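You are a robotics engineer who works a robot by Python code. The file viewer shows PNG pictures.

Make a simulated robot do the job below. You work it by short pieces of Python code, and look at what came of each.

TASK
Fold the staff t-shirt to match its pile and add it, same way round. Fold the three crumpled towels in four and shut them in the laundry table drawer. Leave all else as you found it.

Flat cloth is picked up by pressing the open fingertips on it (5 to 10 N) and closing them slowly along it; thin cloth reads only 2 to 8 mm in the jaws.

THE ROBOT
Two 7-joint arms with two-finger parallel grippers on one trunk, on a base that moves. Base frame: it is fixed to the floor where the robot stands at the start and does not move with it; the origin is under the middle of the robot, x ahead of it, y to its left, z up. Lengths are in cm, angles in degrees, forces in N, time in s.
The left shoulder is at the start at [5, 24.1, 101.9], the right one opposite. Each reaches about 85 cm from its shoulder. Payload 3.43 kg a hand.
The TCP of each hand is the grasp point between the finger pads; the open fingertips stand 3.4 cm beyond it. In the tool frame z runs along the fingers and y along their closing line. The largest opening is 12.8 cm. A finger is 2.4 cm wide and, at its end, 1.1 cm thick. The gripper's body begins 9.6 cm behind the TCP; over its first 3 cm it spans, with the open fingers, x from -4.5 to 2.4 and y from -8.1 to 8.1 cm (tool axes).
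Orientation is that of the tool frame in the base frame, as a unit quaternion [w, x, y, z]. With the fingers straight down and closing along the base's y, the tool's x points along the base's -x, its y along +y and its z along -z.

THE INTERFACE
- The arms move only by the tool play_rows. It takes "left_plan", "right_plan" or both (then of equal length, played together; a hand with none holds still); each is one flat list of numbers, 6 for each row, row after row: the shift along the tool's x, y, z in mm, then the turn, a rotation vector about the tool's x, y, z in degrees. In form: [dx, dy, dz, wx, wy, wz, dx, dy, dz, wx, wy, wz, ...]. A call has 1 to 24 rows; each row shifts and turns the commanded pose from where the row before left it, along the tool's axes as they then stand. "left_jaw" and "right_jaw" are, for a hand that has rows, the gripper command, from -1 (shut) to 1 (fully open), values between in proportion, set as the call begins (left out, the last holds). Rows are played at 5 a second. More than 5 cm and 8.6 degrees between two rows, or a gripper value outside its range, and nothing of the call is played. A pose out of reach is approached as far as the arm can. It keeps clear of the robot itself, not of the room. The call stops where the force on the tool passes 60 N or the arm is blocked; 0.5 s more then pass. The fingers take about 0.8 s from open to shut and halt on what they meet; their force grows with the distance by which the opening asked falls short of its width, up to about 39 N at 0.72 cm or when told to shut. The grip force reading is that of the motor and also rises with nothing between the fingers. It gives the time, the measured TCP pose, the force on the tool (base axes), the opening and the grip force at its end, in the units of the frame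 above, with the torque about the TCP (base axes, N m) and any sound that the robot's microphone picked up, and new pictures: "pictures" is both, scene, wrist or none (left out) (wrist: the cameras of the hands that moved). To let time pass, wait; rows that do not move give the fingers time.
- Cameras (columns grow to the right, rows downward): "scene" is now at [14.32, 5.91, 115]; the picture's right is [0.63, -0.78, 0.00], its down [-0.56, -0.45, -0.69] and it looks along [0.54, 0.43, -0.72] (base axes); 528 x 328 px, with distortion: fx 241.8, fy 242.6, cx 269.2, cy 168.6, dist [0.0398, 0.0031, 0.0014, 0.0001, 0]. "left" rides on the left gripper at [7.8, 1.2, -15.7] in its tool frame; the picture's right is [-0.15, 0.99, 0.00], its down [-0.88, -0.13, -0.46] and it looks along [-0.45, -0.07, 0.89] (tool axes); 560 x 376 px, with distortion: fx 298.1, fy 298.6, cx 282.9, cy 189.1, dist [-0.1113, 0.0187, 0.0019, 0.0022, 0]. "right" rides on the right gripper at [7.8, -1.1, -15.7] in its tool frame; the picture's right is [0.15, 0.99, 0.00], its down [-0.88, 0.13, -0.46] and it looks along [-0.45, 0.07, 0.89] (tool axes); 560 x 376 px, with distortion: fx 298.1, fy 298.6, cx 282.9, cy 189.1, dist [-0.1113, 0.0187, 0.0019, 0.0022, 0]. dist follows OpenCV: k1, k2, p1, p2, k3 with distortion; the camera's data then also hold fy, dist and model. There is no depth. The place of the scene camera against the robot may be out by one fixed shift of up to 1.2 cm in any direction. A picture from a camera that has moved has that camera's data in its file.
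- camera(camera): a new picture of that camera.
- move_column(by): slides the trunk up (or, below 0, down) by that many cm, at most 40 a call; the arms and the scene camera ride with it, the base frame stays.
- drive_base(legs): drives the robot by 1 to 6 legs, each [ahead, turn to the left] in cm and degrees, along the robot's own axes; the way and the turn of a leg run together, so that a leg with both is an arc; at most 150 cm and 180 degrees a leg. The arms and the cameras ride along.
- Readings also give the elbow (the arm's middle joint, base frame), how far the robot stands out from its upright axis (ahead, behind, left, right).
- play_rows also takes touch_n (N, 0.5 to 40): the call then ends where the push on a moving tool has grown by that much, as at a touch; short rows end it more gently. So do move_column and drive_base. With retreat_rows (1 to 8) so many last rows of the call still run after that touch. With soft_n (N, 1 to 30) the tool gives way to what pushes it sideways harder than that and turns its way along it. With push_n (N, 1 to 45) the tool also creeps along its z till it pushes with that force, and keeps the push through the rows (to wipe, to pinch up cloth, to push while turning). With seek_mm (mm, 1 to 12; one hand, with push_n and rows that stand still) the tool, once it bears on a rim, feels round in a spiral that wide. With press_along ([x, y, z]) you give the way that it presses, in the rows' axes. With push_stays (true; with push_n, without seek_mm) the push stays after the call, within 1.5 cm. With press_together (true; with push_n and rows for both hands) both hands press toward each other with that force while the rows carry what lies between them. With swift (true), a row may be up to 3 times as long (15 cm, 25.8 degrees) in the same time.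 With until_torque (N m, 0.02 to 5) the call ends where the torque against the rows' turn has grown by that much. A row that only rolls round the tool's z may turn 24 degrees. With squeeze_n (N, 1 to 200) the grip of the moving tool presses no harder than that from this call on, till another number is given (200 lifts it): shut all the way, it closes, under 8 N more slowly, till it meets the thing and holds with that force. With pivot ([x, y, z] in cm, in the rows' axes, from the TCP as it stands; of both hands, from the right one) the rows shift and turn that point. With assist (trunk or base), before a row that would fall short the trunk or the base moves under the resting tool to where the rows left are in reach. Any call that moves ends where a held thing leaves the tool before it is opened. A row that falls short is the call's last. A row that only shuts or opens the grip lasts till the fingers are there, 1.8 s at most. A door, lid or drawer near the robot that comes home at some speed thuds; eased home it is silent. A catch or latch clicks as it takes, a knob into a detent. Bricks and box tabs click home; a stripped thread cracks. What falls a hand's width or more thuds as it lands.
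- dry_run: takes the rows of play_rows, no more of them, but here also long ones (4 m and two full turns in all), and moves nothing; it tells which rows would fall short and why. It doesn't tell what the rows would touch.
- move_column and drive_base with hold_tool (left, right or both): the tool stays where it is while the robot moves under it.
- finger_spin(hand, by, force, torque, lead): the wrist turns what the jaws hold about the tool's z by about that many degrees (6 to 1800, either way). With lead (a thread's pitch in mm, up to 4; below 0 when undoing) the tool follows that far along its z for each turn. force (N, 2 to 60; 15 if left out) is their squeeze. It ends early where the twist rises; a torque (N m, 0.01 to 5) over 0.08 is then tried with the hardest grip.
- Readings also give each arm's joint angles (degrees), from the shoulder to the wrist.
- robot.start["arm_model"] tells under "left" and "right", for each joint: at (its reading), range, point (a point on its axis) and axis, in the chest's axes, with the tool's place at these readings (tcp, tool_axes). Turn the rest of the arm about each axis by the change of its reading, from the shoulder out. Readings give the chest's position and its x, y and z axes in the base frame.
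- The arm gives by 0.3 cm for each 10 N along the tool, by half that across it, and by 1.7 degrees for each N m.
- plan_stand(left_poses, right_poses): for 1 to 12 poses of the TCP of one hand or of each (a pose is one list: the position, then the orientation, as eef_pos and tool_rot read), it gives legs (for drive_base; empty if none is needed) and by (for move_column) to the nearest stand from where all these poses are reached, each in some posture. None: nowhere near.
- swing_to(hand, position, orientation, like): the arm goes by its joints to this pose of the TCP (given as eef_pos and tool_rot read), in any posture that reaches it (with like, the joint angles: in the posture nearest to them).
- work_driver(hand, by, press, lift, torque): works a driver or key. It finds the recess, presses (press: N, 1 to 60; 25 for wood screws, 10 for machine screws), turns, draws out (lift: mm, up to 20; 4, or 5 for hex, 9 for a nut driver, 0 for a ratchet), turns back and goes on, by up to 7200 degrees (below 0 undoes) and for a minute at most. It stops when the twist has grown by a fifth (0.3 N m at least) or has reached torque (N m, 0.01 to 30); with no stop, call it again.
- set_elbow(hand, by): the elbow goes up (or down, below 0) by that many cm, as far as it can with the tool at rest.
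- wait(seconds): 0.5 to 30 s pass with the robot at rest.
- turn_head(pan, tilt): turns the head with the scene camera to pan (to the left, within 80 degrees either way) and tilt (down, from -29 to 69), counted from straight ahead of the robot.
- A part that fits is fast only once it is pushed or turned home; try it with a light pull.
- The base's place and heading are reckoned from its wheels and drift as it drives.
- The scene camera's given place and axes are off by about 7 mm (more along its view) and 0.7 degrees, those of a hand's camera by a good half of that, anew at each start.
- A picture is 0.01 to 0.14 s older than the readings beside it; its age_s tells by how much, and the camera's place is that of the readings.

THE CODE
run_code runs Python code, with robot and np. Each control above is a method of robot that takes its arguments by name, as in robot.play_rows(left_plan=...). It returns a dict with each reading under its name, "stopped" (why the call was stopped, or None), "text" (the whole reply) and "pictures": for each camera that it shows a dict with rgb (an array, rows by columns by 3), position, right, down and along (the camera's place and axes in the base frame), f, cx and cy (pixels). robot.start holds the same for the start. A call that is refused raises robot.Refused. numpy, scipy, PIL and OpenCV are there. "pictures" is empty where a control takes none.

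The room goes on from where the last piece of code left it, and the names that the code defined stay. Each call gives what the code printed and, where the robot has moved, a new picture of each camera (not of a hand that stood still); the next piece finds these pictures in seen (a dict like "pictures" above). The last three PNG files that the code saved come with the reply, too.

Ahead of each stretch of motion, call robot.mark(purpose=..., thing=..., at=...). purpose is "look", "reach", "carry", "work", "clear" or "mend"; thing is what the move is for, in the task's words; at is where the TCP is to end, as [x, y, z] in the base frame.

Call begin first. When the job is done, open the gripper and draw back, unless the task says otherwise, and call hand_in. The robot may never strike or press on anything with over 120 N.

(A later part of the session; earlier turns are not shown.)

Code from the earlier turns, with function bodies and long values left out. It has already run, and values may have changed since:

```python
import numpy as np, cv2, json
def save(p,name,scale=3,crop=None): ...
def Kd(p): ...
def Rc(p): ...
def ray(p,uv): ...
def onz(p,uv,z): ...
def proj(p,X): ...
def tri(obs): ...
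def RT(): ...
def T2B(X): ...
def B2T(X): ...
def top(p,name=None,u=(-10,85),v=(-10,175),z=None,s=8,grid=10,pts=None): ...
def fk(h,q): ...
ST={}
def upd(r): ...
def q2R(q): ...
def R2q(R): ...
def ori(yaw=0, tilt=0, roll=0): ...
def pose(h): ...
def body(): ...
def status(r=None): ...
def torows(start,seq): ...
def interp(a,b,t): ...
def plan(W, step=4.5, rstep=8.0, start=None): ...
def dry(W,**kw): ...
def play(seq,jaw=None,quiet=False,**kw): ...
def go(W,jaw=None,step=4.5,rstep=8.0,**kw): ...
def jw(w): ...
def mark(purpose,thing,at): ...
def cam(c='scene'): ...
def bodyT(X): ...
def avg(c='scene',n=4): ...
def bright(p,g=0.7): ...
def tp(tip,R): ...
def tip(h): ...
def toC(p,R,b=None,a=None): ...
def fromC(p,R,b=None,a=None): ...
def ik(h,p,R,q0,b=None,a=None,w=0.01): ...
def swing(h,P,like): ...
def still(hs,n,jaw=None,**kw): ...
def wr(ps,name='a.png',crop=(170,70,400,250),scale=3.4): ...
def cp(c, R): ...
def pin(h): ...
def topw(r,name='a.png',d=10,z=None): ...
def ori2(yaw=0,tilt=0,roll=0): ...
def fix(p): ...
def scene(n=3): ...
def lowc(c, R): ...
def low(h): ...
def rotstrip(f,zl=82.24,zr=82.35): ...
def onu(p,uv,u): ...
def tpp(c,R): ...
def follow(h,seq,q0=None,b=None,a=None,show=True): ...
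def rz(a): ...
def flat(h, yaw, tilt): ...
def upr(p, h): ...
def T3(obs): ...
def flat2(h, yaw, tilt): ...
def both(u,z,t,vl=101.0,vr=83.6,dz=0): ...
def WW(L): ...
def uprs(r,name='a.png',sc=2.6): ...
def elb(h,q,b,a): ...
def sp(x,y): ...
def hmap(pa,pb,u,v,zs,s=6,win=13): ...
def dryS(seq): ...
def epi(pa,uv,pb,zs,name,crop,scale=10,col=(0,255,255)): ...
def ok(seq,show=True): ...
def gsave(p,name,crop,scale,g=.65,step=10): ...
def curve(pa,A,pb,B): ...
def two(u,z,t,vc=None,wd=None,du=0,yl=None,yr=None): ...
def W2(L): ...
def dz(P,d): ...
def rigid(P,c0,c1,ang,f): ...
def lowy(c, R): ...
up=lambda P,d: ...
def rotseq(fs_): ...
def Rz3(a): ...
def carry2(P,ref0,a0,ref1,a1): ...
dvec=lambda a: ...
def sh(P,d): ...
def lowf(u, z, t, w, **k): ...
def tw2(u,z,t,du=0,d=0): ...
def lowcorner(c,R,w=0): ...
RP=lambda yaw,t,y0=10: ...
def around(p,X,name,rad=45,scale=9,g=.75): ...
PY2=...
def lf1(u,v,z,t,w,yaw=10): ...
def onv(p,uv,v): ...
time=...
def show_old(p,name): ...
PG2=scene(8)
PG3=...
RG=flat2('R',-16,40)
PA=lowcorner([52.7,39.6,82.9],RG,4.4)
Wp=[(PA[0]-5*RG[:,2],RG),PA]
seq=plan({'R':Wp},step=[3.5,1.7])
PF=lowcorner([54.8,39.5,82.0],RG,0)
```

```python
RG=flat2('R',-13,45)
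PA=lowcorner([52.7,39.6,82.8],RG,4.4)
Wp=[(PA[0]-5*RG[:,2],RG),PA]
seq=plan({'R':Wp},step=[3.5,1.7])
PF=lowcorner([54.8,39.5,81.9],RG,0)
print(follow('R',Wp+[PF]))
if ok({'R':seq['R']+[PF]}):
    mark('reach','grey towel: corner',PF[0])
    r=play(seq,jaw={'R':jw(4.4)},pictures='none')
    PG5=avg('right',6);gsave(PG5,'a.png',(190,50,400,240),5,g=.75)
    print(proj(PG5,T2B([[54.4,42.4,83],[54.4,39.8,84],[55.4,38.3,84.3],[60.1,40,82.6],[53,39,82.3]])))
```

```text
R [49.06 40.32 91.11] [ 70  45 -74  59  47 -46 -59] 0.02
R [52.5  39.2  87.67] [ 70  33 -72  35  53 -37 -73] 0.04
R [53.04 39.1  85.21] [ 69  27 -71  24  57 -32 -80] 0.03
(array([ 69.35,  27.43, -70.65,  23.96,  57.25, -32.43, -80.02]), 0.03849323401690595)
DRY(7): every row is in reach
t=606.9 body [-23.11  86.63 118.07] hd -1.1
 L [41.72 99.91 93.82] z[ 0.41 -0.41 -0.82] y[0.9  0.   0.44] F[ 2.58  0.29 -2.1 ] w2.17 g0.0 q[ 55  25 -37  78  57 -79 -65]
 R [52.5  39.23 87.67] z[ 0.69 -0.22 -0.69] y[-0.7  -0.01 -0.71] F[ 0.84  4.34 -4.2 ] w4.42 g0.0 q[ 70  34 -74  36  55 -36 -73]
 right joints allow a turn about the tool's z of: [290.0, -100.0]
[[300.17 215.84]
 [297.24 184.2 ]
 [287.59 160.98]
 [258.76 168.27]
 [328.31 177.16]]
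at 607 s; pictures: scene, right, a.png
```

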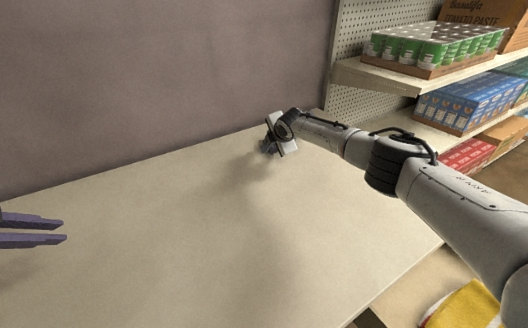

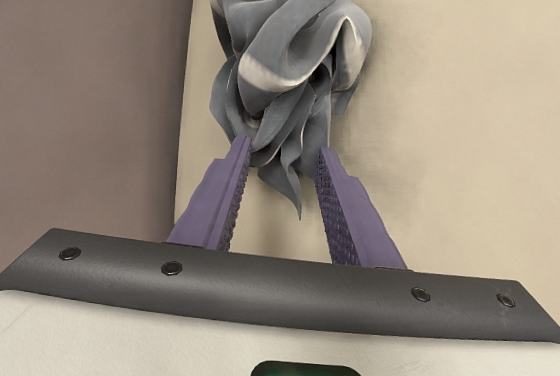

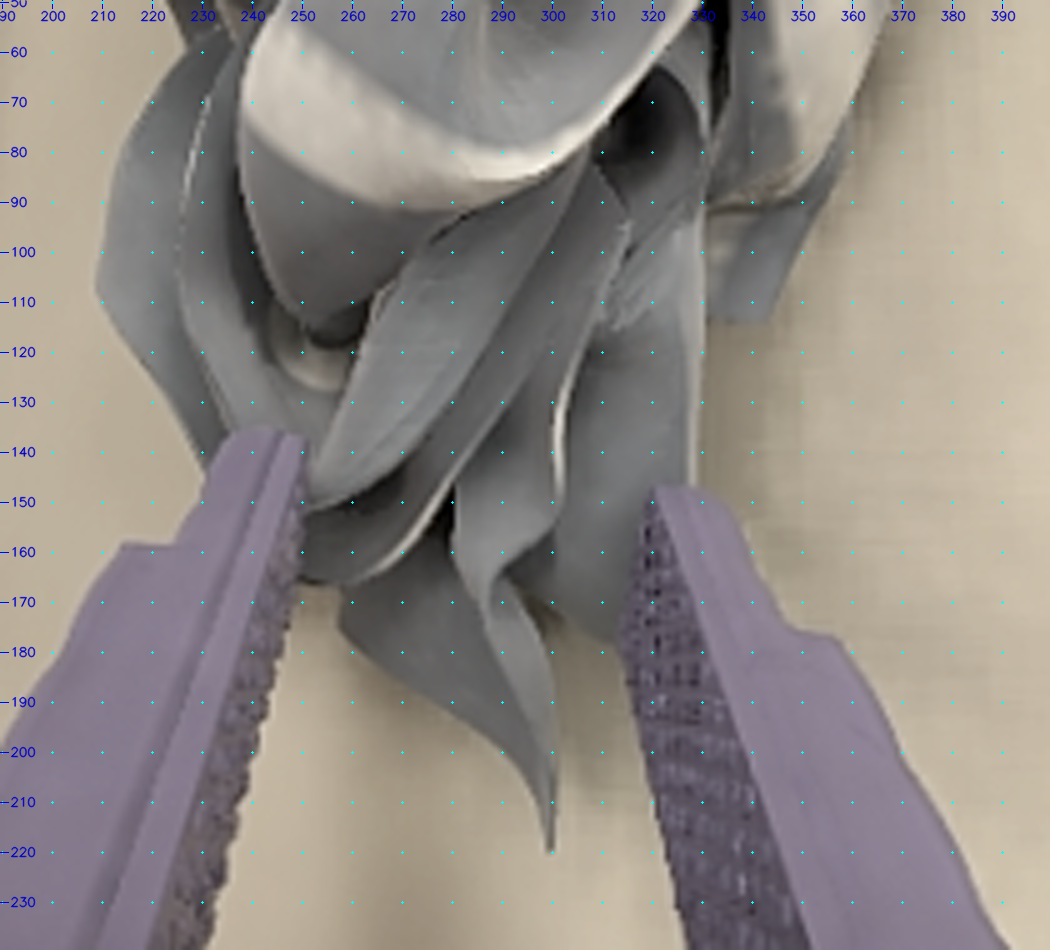

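```python
for a,b in [((293,94),(299.5,220)),((284.5,50),(288.5,167)),((293,41),(300,154)),((260,70),(257,174)),((322,16),(343,114)),((294,26),(301,136))]:
    print(a,T3([(PG3,a),(PG5,b)]))
curve(PG5,[(300,200),(299,182),(294,195),(290,180),(280,194),(292,204)],PG3,[(293,94),(293,80),(292,66),(288,56),(284.5,50)])
print(tip('R'),pose('R')[1])
```

```text
(293, 94) (array([53.96, 42.49, 83.58]), [0.0, 0.0])
(284.5, 50) (array([54.45, 38.5 , 85.23]), [0.03, 0.03])
(293, 41) (array([54.05, 37.51, 84.69]), [0.0, 0.0])
(260, 70) (array([59.06, 40.22, 83.68]), [0.01, 0.01])
(322, 16) (array([52.9 , 34.4 , 82.12]), [0.01, 0.01])
(294, 26) (array([53.77, 36.26, 85.22]), [0.01, 0.01])
(300, 200) [293.  80.] [54.43 41.09 83.32] [0.0, 0.0]
(299, 182) [292.  67.] [54.69 39.75 83.47] [0.0, 0.0]
(294, 195) [290.  61.] [52.56 39.82 86.45] [0.0, 0.0]
(290, 180) [287.  54.] [53.38 39.09 86.09] [0.0, 0.0]
(280, 194) [284.  50.] [51.7  39.31 88.58] [0.1, 0.1]
(292, 204) [290.  60.] [51.65 39.98 87.63] [0.0, 0.0]
[54.86 38.49 85.34] [[-0.15 -0.7   0.69]
 [-0.98 -0.01 -0.22]
 [ 0.16 -0.71 -0.69]]
at 607 s; pictures: none, as the robot has not moved
```

```python
RG=flat('R',-35,54)
def lin(c,R,w): # centre of the lower finger's inner tip edge at c
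    s=np.sign(R[2,1]);return tp(np.array(c,float)+s*R[:,1]*w/2,R)
w=3.0
Wp=[lin([52.0,41.0,83.7],interp((np.zeros(3),pose('R')[1]),(np.zeros(3),RG),.5)[1],3.8),lin([52.4,42.5,82.8],RG,w),lin([55.7,40.3,82.8],RG,w)]
seq=plan({'R':Wp},step=[1.5,1.2,0.8],rstep=6)
PF=lin([55.8,40.25,82.95],RG,0)
print(follow('R',Wp+[PF]))
if ok({'R':seq['R']+[PF]}):
    r=play(seq,jaw={'R':jw(w)},pictures='none')
    PG6=avg('right',6);gsave(PG6,'a.png',(190,50,400,240),5,g=.75)
    PS=scene(6);around(PS,(55,41,84),'b.png',rad=30,scale=14)
```

```text
R [50.81 41.83 87.31] [ 66  36 -72  51  30 -46 -37] 0.03
R [50.87 43.57 86.01] [ 64  29 -71  48  17 -52 -15] 0.01
R [54.17 41.37 86.01] [ 69  18 -70  21  22 -39 -25] 0.07
R [53.55 41.83 84.95] [ 67  20 -70  25  20 -40 -22] 0.01
(array([ 67.18,  19.6 , -70.44,  24.62,  19.9 , -39.81, -22.35]), 0.0722741070269287)
DRY(12): every row is in reach
t=609.6 body [-23.11  86.63 118.07] hd -1.1
 L [41.7  99.92 93.83] z[ 0.41 -0.41 -0.82] y[0.9  0.   0.44] F[ 2.62  0.07 -1.9 ] w2.17 g0.1 q[ 55  25 -37  78  57 -79 -65]
 R [54.21 41.45 86.12] z[ 0.66 -0.46 -0.59] y[-0.48  0.34 -0.81] F[-1.95  3.69 -0.7 ] w3.02 g0.1 q[ 69  18 -72  20  24 -38 -25]
 right joints allow a turn about the tool's z of: [210.0, -150.0]
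at 610 s; pictures: scene, right, a.png, b.png
```

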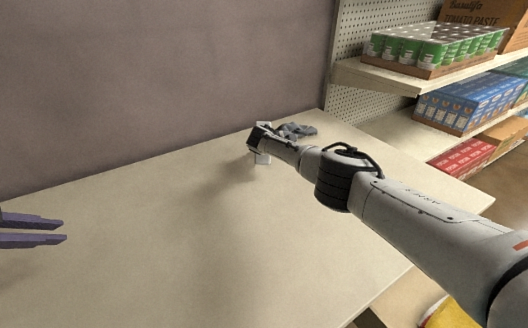

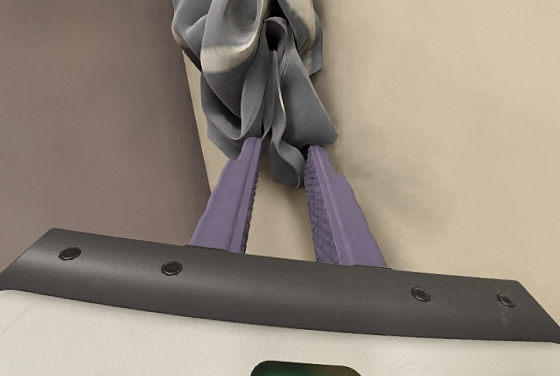

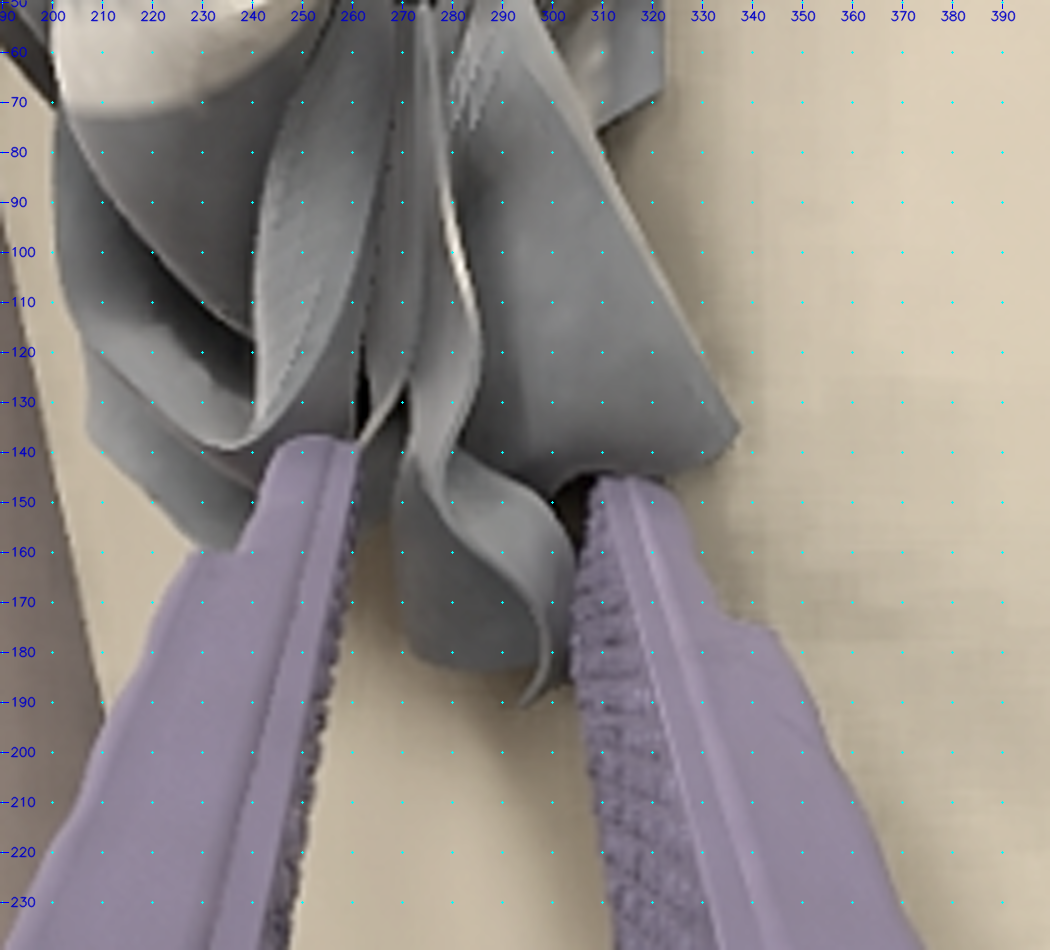

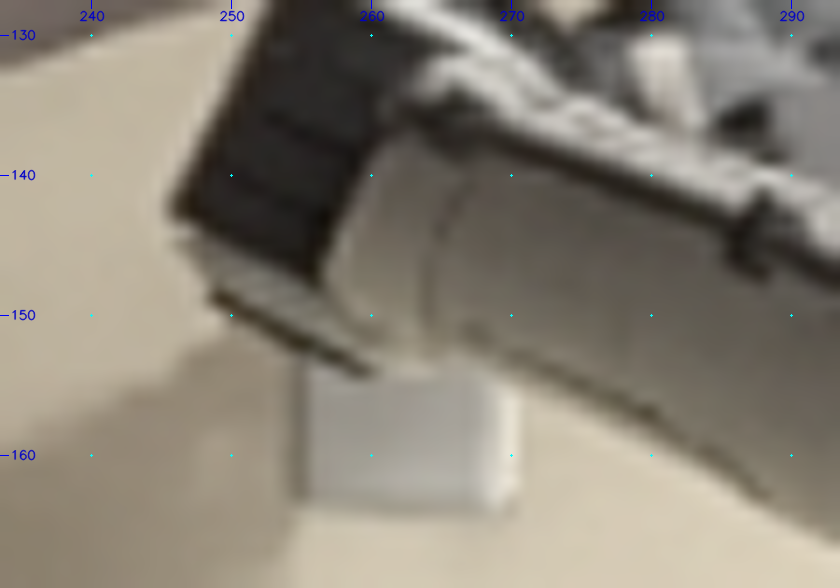

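```python
P=up(pose('R'),-0.5)
seq=plan({'R':[P]},step=0.07)
mark('work','grey towel: grip its corner',P[0])
r=play(seq,jaw={'R':-1},squeeze_n=16,pictures='none')
if ST['right_grip_force']<12: r=still('R',3)
PG7=avg('right',6);gsave(PG7,'a.png',(190,50,400,240),5,g=.75)
```

```text
t=613.2 body [-23.11  86.63 118.07] hd -1.1
 L [41.73 99.91 93.81] z[ 0.41 -0.41 -0.82] y[0.9  0.   0.44] F[ 2.18 -0.01 -2.2 ] w2.17 g0.0 q[ 55  25 -37  78  57 -79 -65]
 R [54.23 41.36 85.5 ] z[ 0.66 -0.47 -0.59] y[-0.48  0.34 -0.81] F[ 0.28  3.46 -3.2 ] w0.28 g16.9 q[ 69  16 -72  16  23 -36 -25]
 right joints allow a turn about the tool's z of: [200.0, -150.0]
at 613 s; pictures: scene, right, a.png
```

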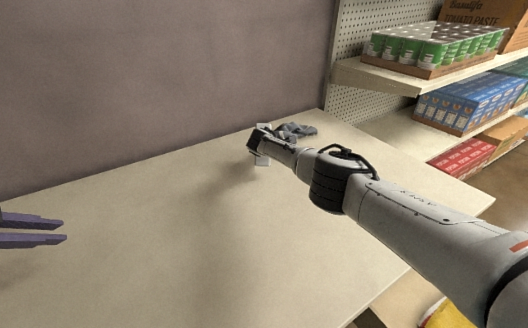

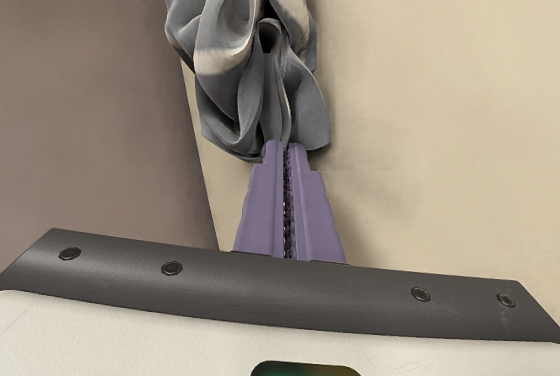

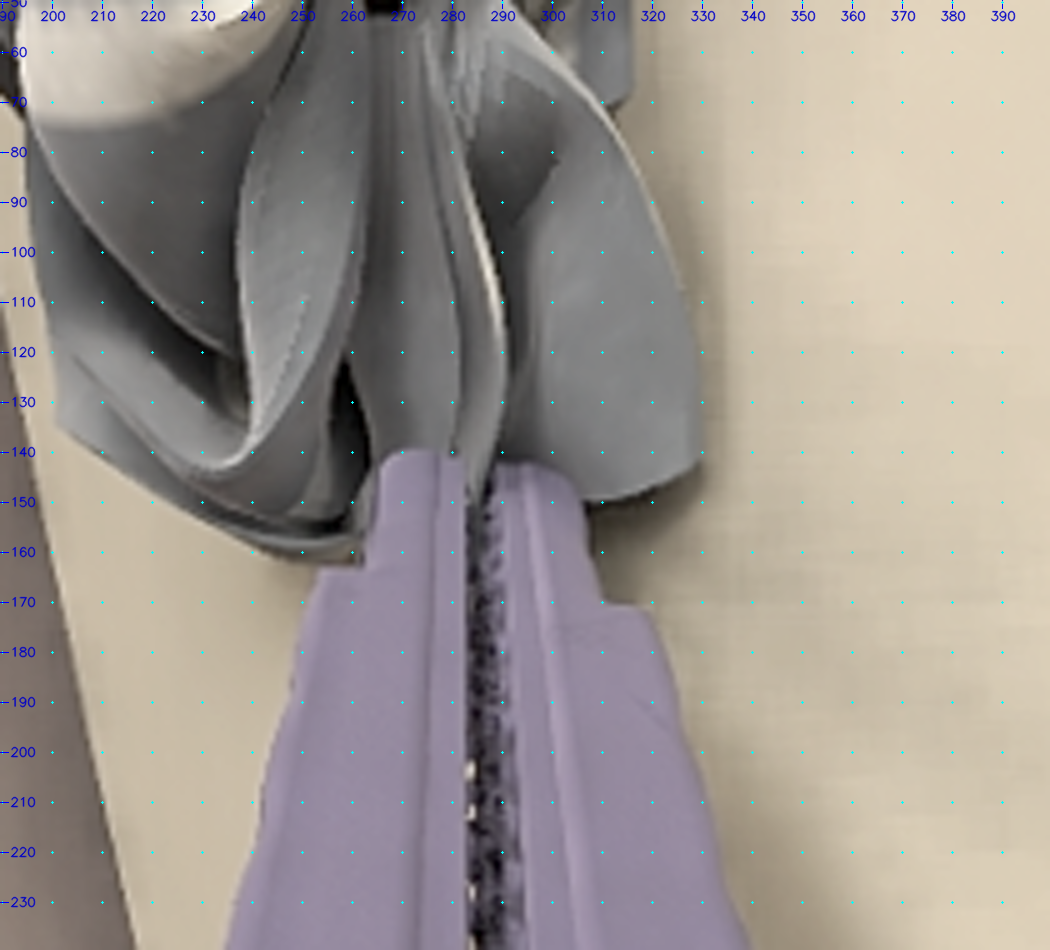

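```python
Wp=[tp([53,43,96],flat('R',-30,58)),tp([48,52,114],flat2('R',-20,66)),tp([41,64,131],flat2('R',-12,74)),tp([35,77,141],flat2('R',-10,78))]
seq=plan({'R':Wp},step=3.4)
print(follow('R',Wp))
if ok(seq):
    mark('carry','grey towel: lift by its corner',Wp[-1][0])
    r=play(seq,squeeze_n=200,jaw={'R':-1},pictures='none')
    r=upd(robot.drive_base(legs=[[-20,0]]));status(r)
    r=upd(robot.turn_head(pan=0,tilt=22))
    time.sleep(2)
    PS=scene(4);save(bright(PS,.8),'a.png',2.2);save(bright(avg('right'),.8),'b.png',2)
```

```text
R [50.5  44.44 97.8 ] [ 71  39 -71  67  22 -61 -21] 0.03
R [ 45.08  53.16 115.3 ] [ 83  45 -69  96  25 -78 -32] 0.01
R [ 37.8   64.71 131.92] [ 99  36 -62 105  33 -95 -33] 0.01
R [ 31.72  77.59 141.7 ] [ 114   15  -62   95   34 -108  -29] 0.01
(array([ 113.66,   14.52,  -61.78,   95.34,   33.86, -107.56,  -28.97]), 0.028724257870325457)
DRY(23): every row is in reach
t=618.4 body [-23.11  86.63 118.05] hd -1.1
 L [41.75 99.9  93.79] z[ 0.41 -0.41 -0.82] y[0.9  0.   0.44] F[ 1.43 -0.1  -0.1 ] w2.17 g0.1 q[ 55  25 -37  78  57 -79 -65]
 R [ 31.55  77.45 141.73] z[ 0.96 -0.17 -0.21] y[-0.21  0.   -0.98] F[ 1.61  3.39 -6.  ] w0.24 g39.3 q[ 115   16  -63   96   36 -107  -28]
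 right joints allow a turn about the tool's z of: [220.0, -160.0]
t=620.5 body [-43.21  87.16 118.06] hd -1.2
 L [21.9  99.73 93.82] z[ 0.4  -0.41 -0.82] y[ 0.9  -0.    0.44] F[ 2.8  -1.13 -1.5 ] w2.17 g0.0 q[ 55  25 -37  78  57 -79 -65]
 R [ 11.58  77.3  141.74] z[ 0.96 -0.18 -0.21] y[-0.21  0.   -0.98] F[ 2.72  3.27 -6.2 ] w0.24 g38.7 q[ 115   16  -63   96   36 -107  -28]
at 627 s; pictures: scene, right, left, a.png, b.png
```

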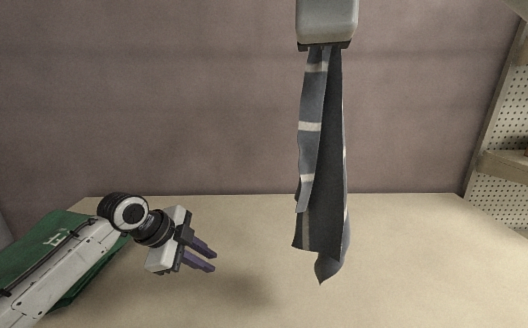

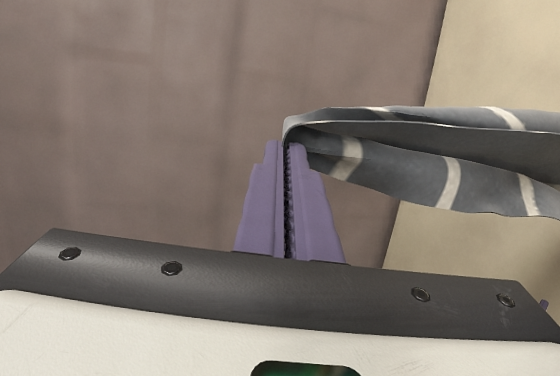

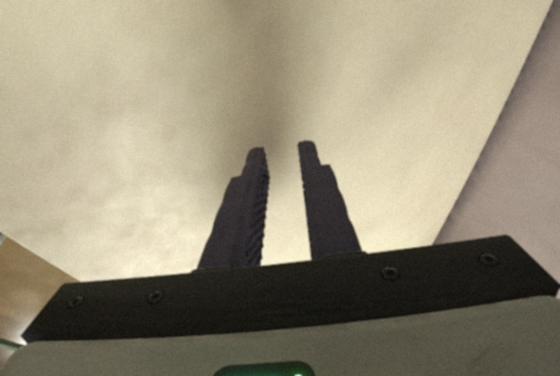

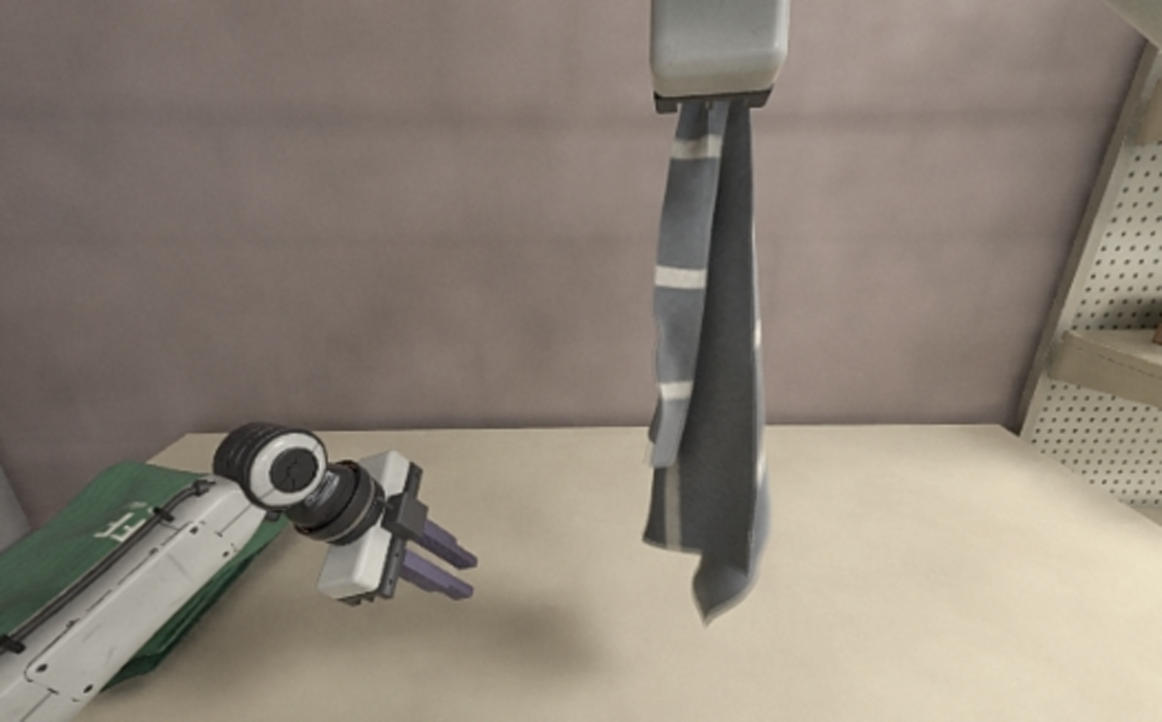

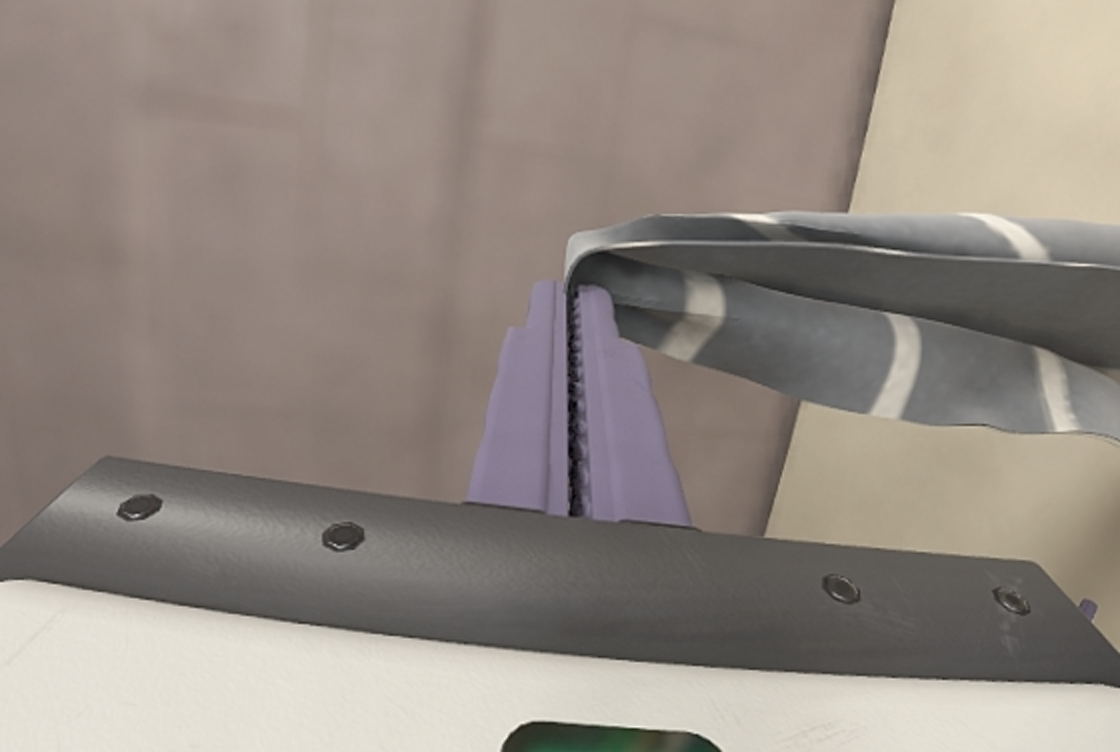

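```python
PH1=scene(8);PH1r=avg('right',6);PH1l=avg('left',6)
gsave(PH1,'a.png',(270,160,370,295),7.5,g=.5);gsave(PH1,'b.png',(270,35,370,170),7.5,g=.5);gsave(PH1r,'c.png',(260,85,560,240),3.8,g=.6)
```

```text
at 627 s; pictures: a.png, b.png, c.png
```

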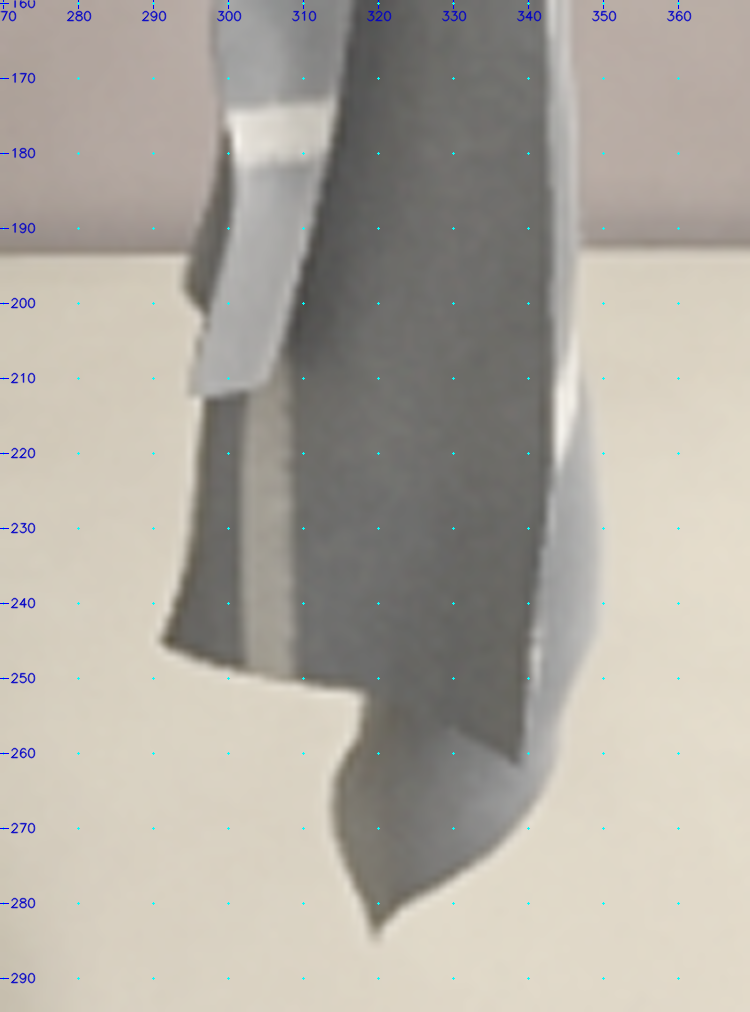

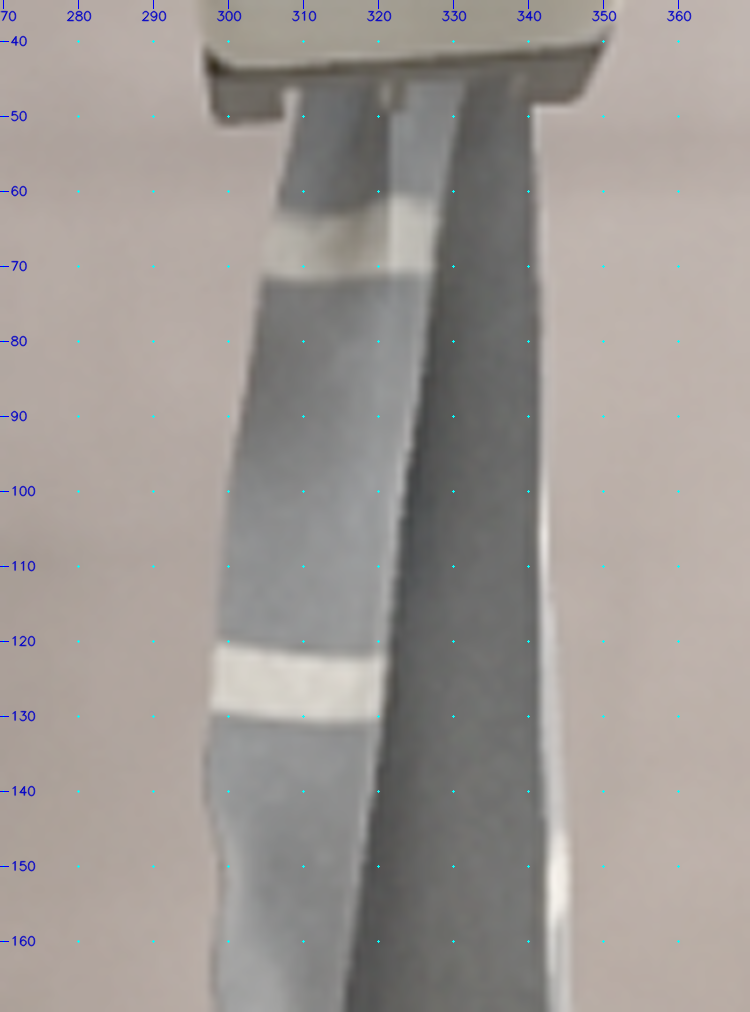

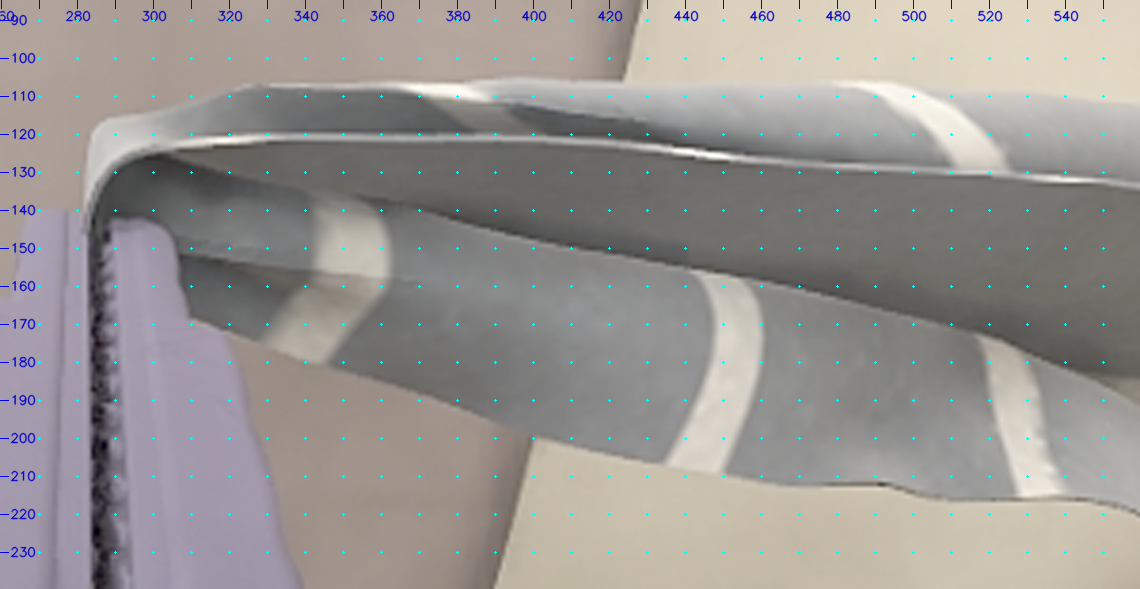

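```python
print(ori(0,104).round(2))
VC=88;WD=41;YL_=-20;YR_=20
def twoF(u,z,t,du=0,wd=None,yr=None):
    a,b=two(u,z,t,du=du,wd=wd,yr=yr);return a,(b[0],b[1]@rz(180))
LAY=[(14,126,65),(9,117,58),(13,112,56),(22,104,55),(29,98.5,55),(34.3,95.5,55),(28.5,96.3,51),(22.5,91.5,45),(16,84.7,42)]
for yr in (20,32):
    print('yr',yr)
    follow('R',[two(*a,yr=yr)[1] for a in LAY],q0=[95,30,-70,100,30,-90,-25])
# dry run with the roll
P0=pose('R');Pm=(P0[0],P0[1]@rz(90));
Wt=[Pm,(P0[0],P0[1]@rz(178))]+[twoF(*a,yr=26)[1] for a in LAY]
print(robot.dry_run(right_plan=torows(P0,Wt))['text'])
```

```text
[[ 0.24  0.    0.97]
 [ 0.    1.    0.  ]
 [-0.97  0.    0.24]]
yr 20
R [ 11.1   66.34 127.35] [ 89  57 -49 116  69 -71 -45] 0.03
R [  6.29  66.34 118.69] [ 81  66 -51 130  69 -68 -38] 0.01
R [ 10.35  66.34 113.79] [ 75  63 -56 124  63 -62 -40] 0.0
R [ 19.38  66.34 105.83] [ 69  53 -62 105  57 -51 -49] 0.01
R [ 26.38  66.34 100.33] [ 67  43 -65  85  58 -42 -59] 0.01
R [31.68 66.34 97.33] [ 68  34 -65  67  65 -36 -72] 0.02
R [26.02 66.34 98.31] [ 67  42 -65  83  61 -44 -61] 0.01
R [20.24 66.34 93.76] [ 62  48 -66  94  59 -46 -54] 0.01
R [13.86 66.34 87.07] [ 52  54 -67 104  50 -43 -45] 0.01
yr 32
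R [ 11.39  65.7  127.22] [ 78  58 -39 111  82 -63 -62] 0.04
R [  6.55  65.7  118.53] [ 67  71 -40 124  84 -56 -56] 0.01
R [ 10.61  65.7  113.61] [ 63  66 -44 118  80 -52 -60] 0.0
R [ 19.64  65.7  105.65] [ 60  53 -50  97  78 -46 -74] 0.01
R [ 26.64  65.7  100.15] [ 60  41 -51  76  82 -42 -90] 0.02
R [31.94 65.7  97.15] [  63   30  -49   55   88  -42 -107] 0.03
R [26.26 65.7  98.11] [ 59  40 -51  74  82 -45 -90] 0.02
R [20.46 65.7  93.54] [ 52  47 -52  86  80 -45 -82] 0.01
R [14.07 65.7  86.84] [ 42  54 -54  96  77 -37 -77] 0.01
every row is in reach
at 627 s; pictures: scene
```

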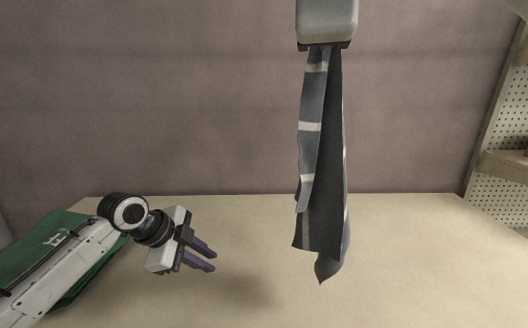

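```python
P0=pose('R');RF=flat2('R',-4,74)@rz(180)
tR=[tp([15,78,141],interp(P0,(P0[0],flat2('R',-4,74)),f)[1]@rz(180*f)) for f in (1/3,2/3,1)]
RL=ori(-18,104)
L0=pose('L')
tL=[tp([13,100,96],interp(L0,(L0[0],RL),1/3)[1]),tp([4,97,99],interp(L0,(L0[0],RL),2/3)[1]),tp([-1,90,100],RL)]
seq=plan({'L':tL,'R':tR},step=3,rstep=8)
print(follow('L',tL),ST['trunk travel left (down, up)'])
if ok(seq):
    mark('reach','grey towel: second corner',tL[-1][0])
    r=play(seq,jaw={'L':jw(4)},pictures='none')
    time.sleep(3)
    PH2=scene(4);PH2l=avg('left');PH2r=avg('right');save(bright(PH2,.7),'a.png',2.2);save(bright(PH2l,.7),'b.png',2);save(bright(PH2r,.7),'c.png',2)
```

```text
L [ 10.83 102.    97.69] [ 18  31 -10 118  55 -66 -47] 0.02
L [ 1.18 98.86 99.36] [-17  12  -2 139  44 -41 -46] 0.02
L [-4.14 91.02 99.18] [-33   1 -29 128  35   9 -51] 0.03
(array([-32.5 ,   1.09, -28.92, 128.34,  35.2 ,   8.51, -50.9 ]), 0.027482194704723985) [-35.2, 4.9]
DRY(24): left hand would fall short: row 24 (row 24: the arm would meet the robot's body; short by 1.2 cm and 4.0 degrees; no clear posture reaches the last pose from here; it does with the base -10.0 cm ahead and 0.0 to the left; it does with the tool turned by [4.0, 0.0, -15.0] degrees about the base axes; with assist the robot looks for a place from which the rows are in reach)
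at 627 s; pictures: scene
```

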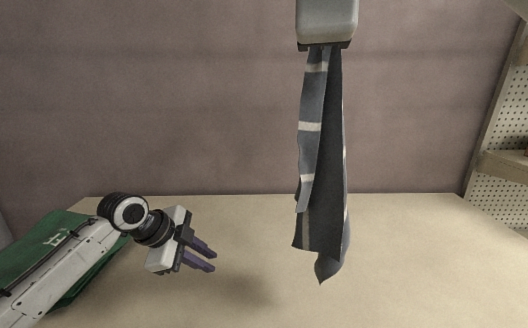

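```python
RL=ori(-35,104)
tL=[tp([17,99,95],interp(L0,(L0[0],RL),1/3)[1]),tp([10,97,98.5],interp(L0,(L0[0],RL),2/3)[1]),tp([5,93,100],RL)]
seq=plan({'L':tL,'R':tR},step=3,rstep=8)
print(follow('L',tL))
if ok(seq):
    mark('reach','grey towel: second corner',tL[-1][0])
    r=play(seq,jaw={'L':jw(4)},pictures='none')
    time.sleep(3)
    PH2=scene(4);PH2l=avg('left');PH2r=avg('right');save(bright(PH2,.7),'a.png',2.2);save(bright(PH2l,.7),'b.png',2);save(bright(PH2r,.7),'c.png',2)
```

```text
L [ 15.11 101.21  96.76] [ 29  32 -16 103  65 -65 -55] 0.02
L [ 7.63 99.39 98.95] [  0  22  -2 121  68 -46 -53] 0.01
L [ 2.3  94.89 99.18] [-19  -3  -3 123  90 -31 -86] 0.04
(array([-19.09,  -2.94,  -3.45, 123.02,  89.74, -31.3 , -85.73]), 0.041817807073616736)
DRY(24): every row is in reach
t=632.5 body [-43.31  87.09 118.05] hd -1.4
 L [ 2.28 94.96 99.21] z[ 0.79 -0.56  0.24] y[0.57 0.82 0.  ] F[ 3.62 -1.88 -1.1 ] w3.97 g0.0 q[-18  12 -12 124 101 -17 -89]
 R [ 11.92  78.19 141.91] z[ 0.96 -0.07 -0.27] y[0.27 0.   0.96] F[ 1.88  3.62 -4.8 ] w0.24 g39.6 q[  95   -3  -30   94    6 -115  121]
 left joints allow a turn about the tool's z of: [80.0, -310.0] | right joints allow a turn about the tool's z of: [70.0, -340.0]
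at 635 s; pictures: scene, right, left, a.png, b.png, c.png
```

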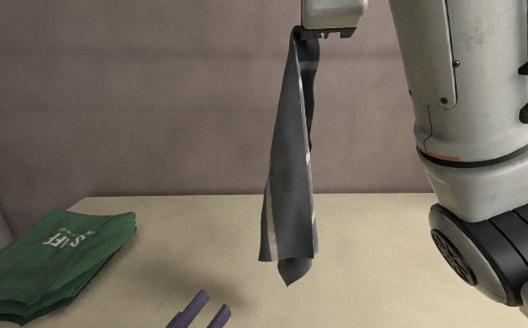

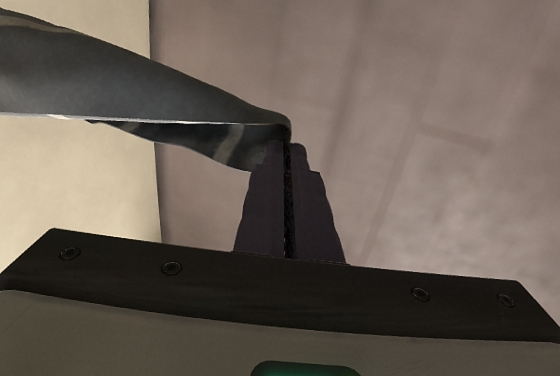

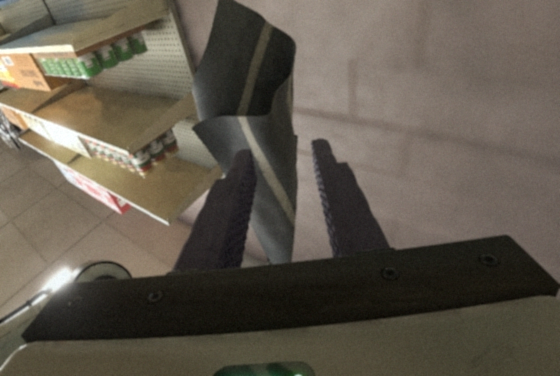

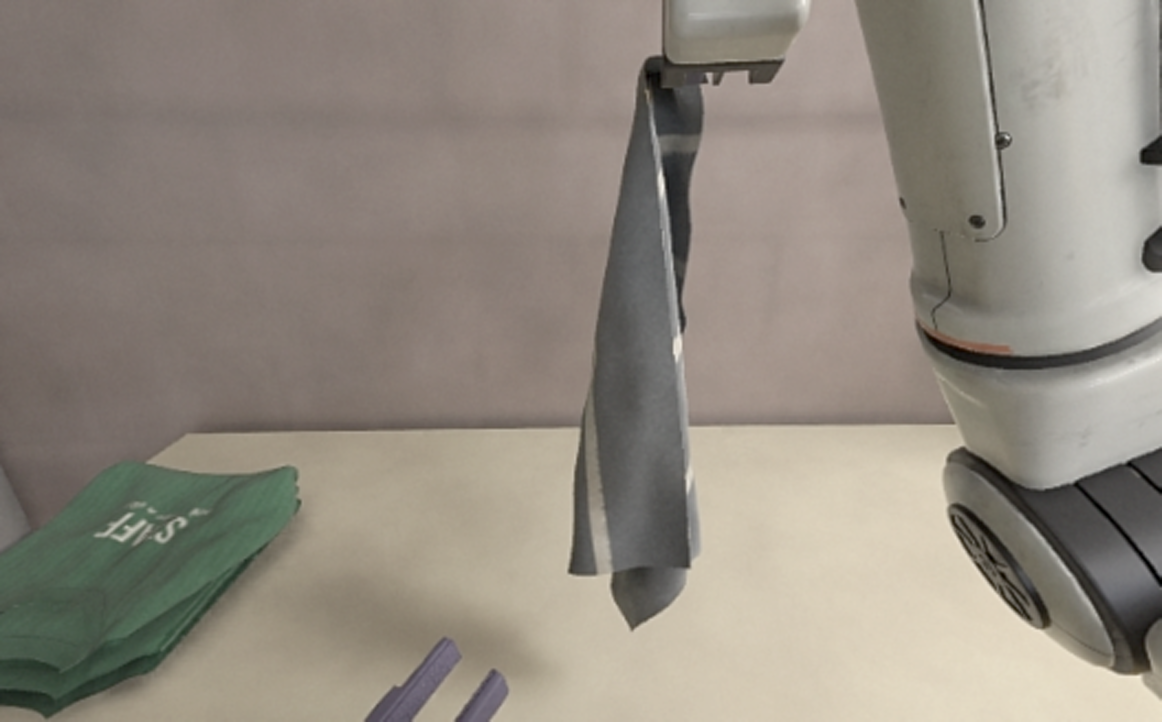

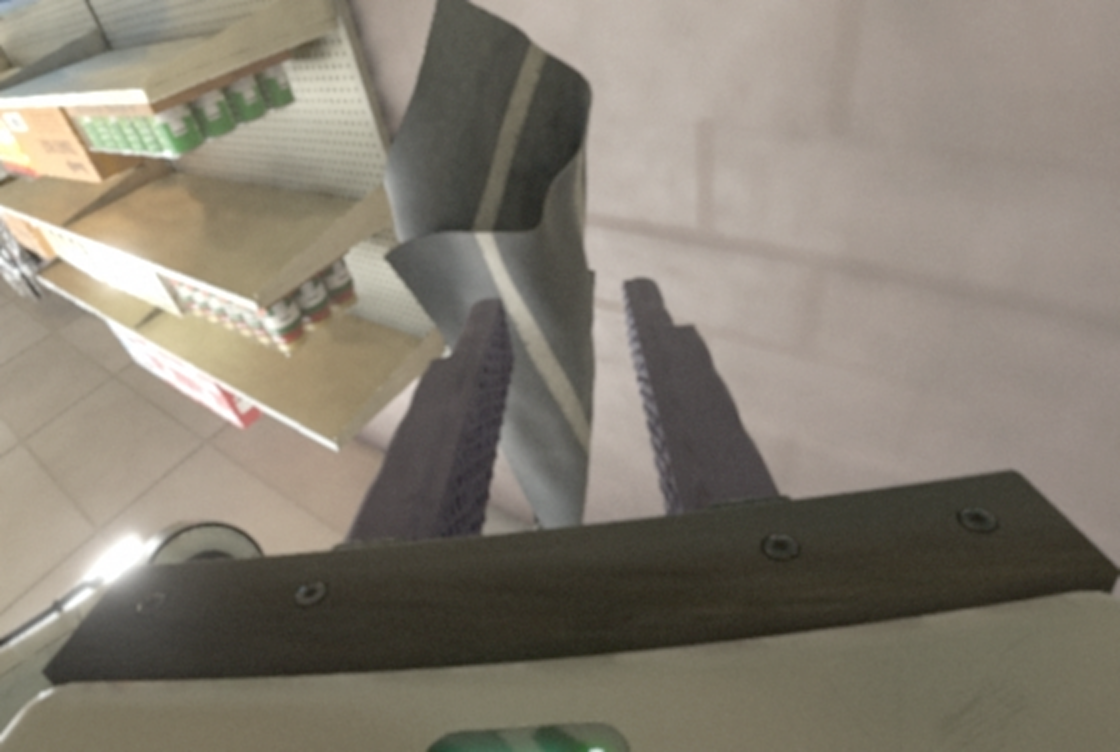

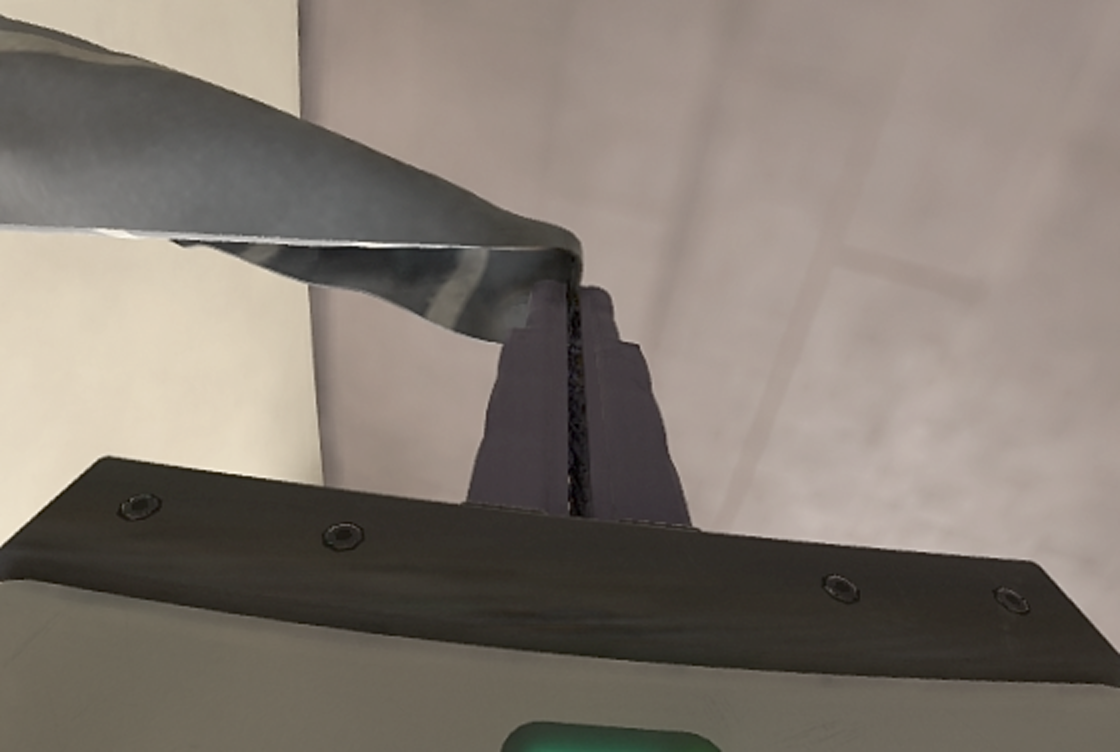

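```python
PH2=scene(6);PH2l=avg('left',6)
gsave(PH2,'a.png',(245,190,335,295),9,g=.55);gsave(PH2l,'b.png',(170,0,330,200),5,g=.55)
```

```text
at 635 s; pictures: a.png, b.png
```

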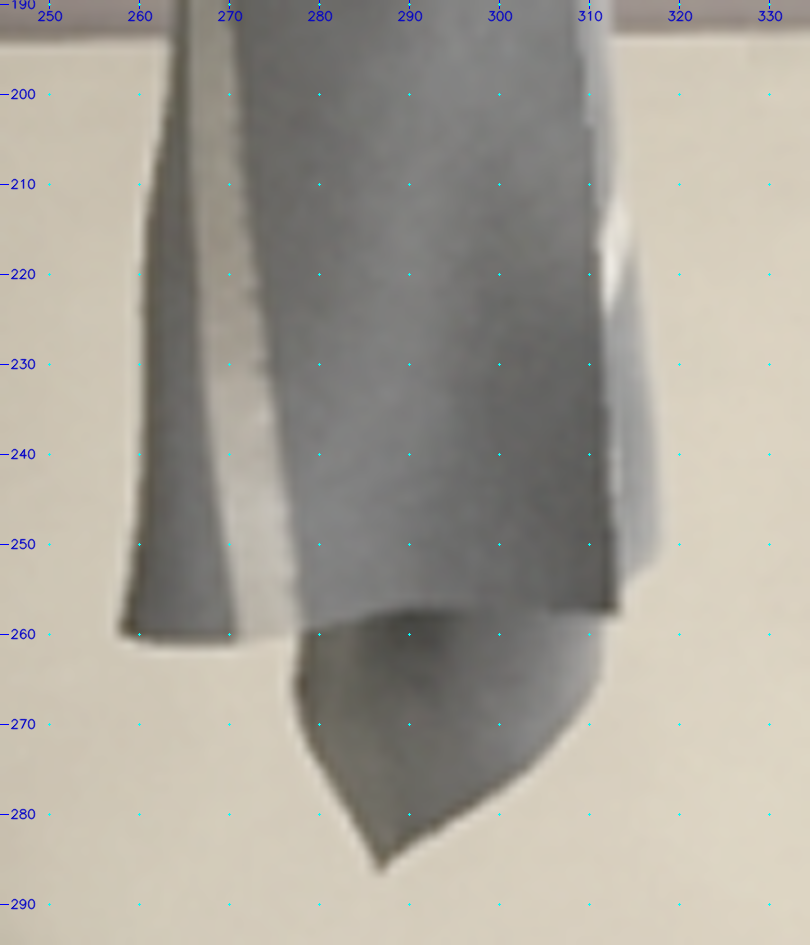

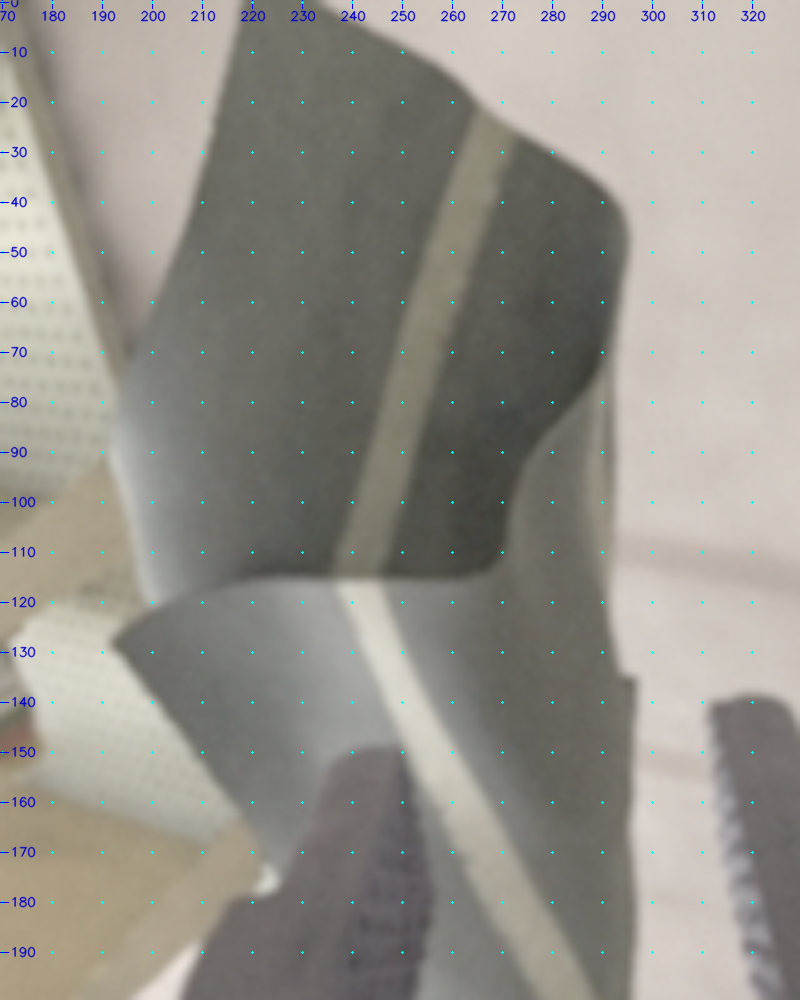

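```python
print('corner',T3([(PH2,(313.5,258)),(PH2l,(191.5,128))]))
print('stripe',T3([(PH2,(274.5,260)),(PH2l,(241.5,115.5))]))
C=curve(PH2l,[(200,121.5),(210,117),(222,115),(232,115),(255,115),(267,113)],PH2,[(313.5,258),(305,257.3),(293,257),(285,258),(278,259.5),(268,261),(258,260)])
print('long hem');curve(PH2,[(312.5,245),(311.5,230)],PH2l,[(191.5,128),(210,152),(226,176),(250,215)])
print('lowest',T3([(PH2,(287,286)),(PH2l,(222,-5))]))
print(tip('R'))
```

```text
corner (array([ 10.52,  76.04, 103.33]), [0.04, 0.04])
stripe (array([ 12.13,  83.13, 101.49]), [0.1, 0.1])
(200, 121.5) [308. 258.] [ 11.32  76.9  102.76] [0.01, 0.01]
(210, 117) [301. 257.] [ 11.95  78.13 102.31] [0.01, 0.01]
(222, 115) [292. 257.] [ 12.33  79.81 102.01] [0.0, 0.0]
(232, 115) [284. 258.] [ 12.33  81.4  101.77] [0.0, 0.0]
(255, 115) [266. 261.] [ 12.3   84.75 101.24] [0.01, 0.01]
(267, 113) [260. 260.] [ 12.73  85.97 101.04] [0.01, 0.01]
long hem
(312.5, 245) [203. 143.] [ 11.14  76.29 105.8 ] [0.01, 0.01]
(311.5, 230) [215. 159.] [ 11.84  76.5  108.57] [0.01, 0.01]
lowest (array([16.09, 80.19, 90.67]), [0.1, 0.1])
[ 15.18  77.95 140.99]
at 635 s; pictures: none, as the robot has not moved
```

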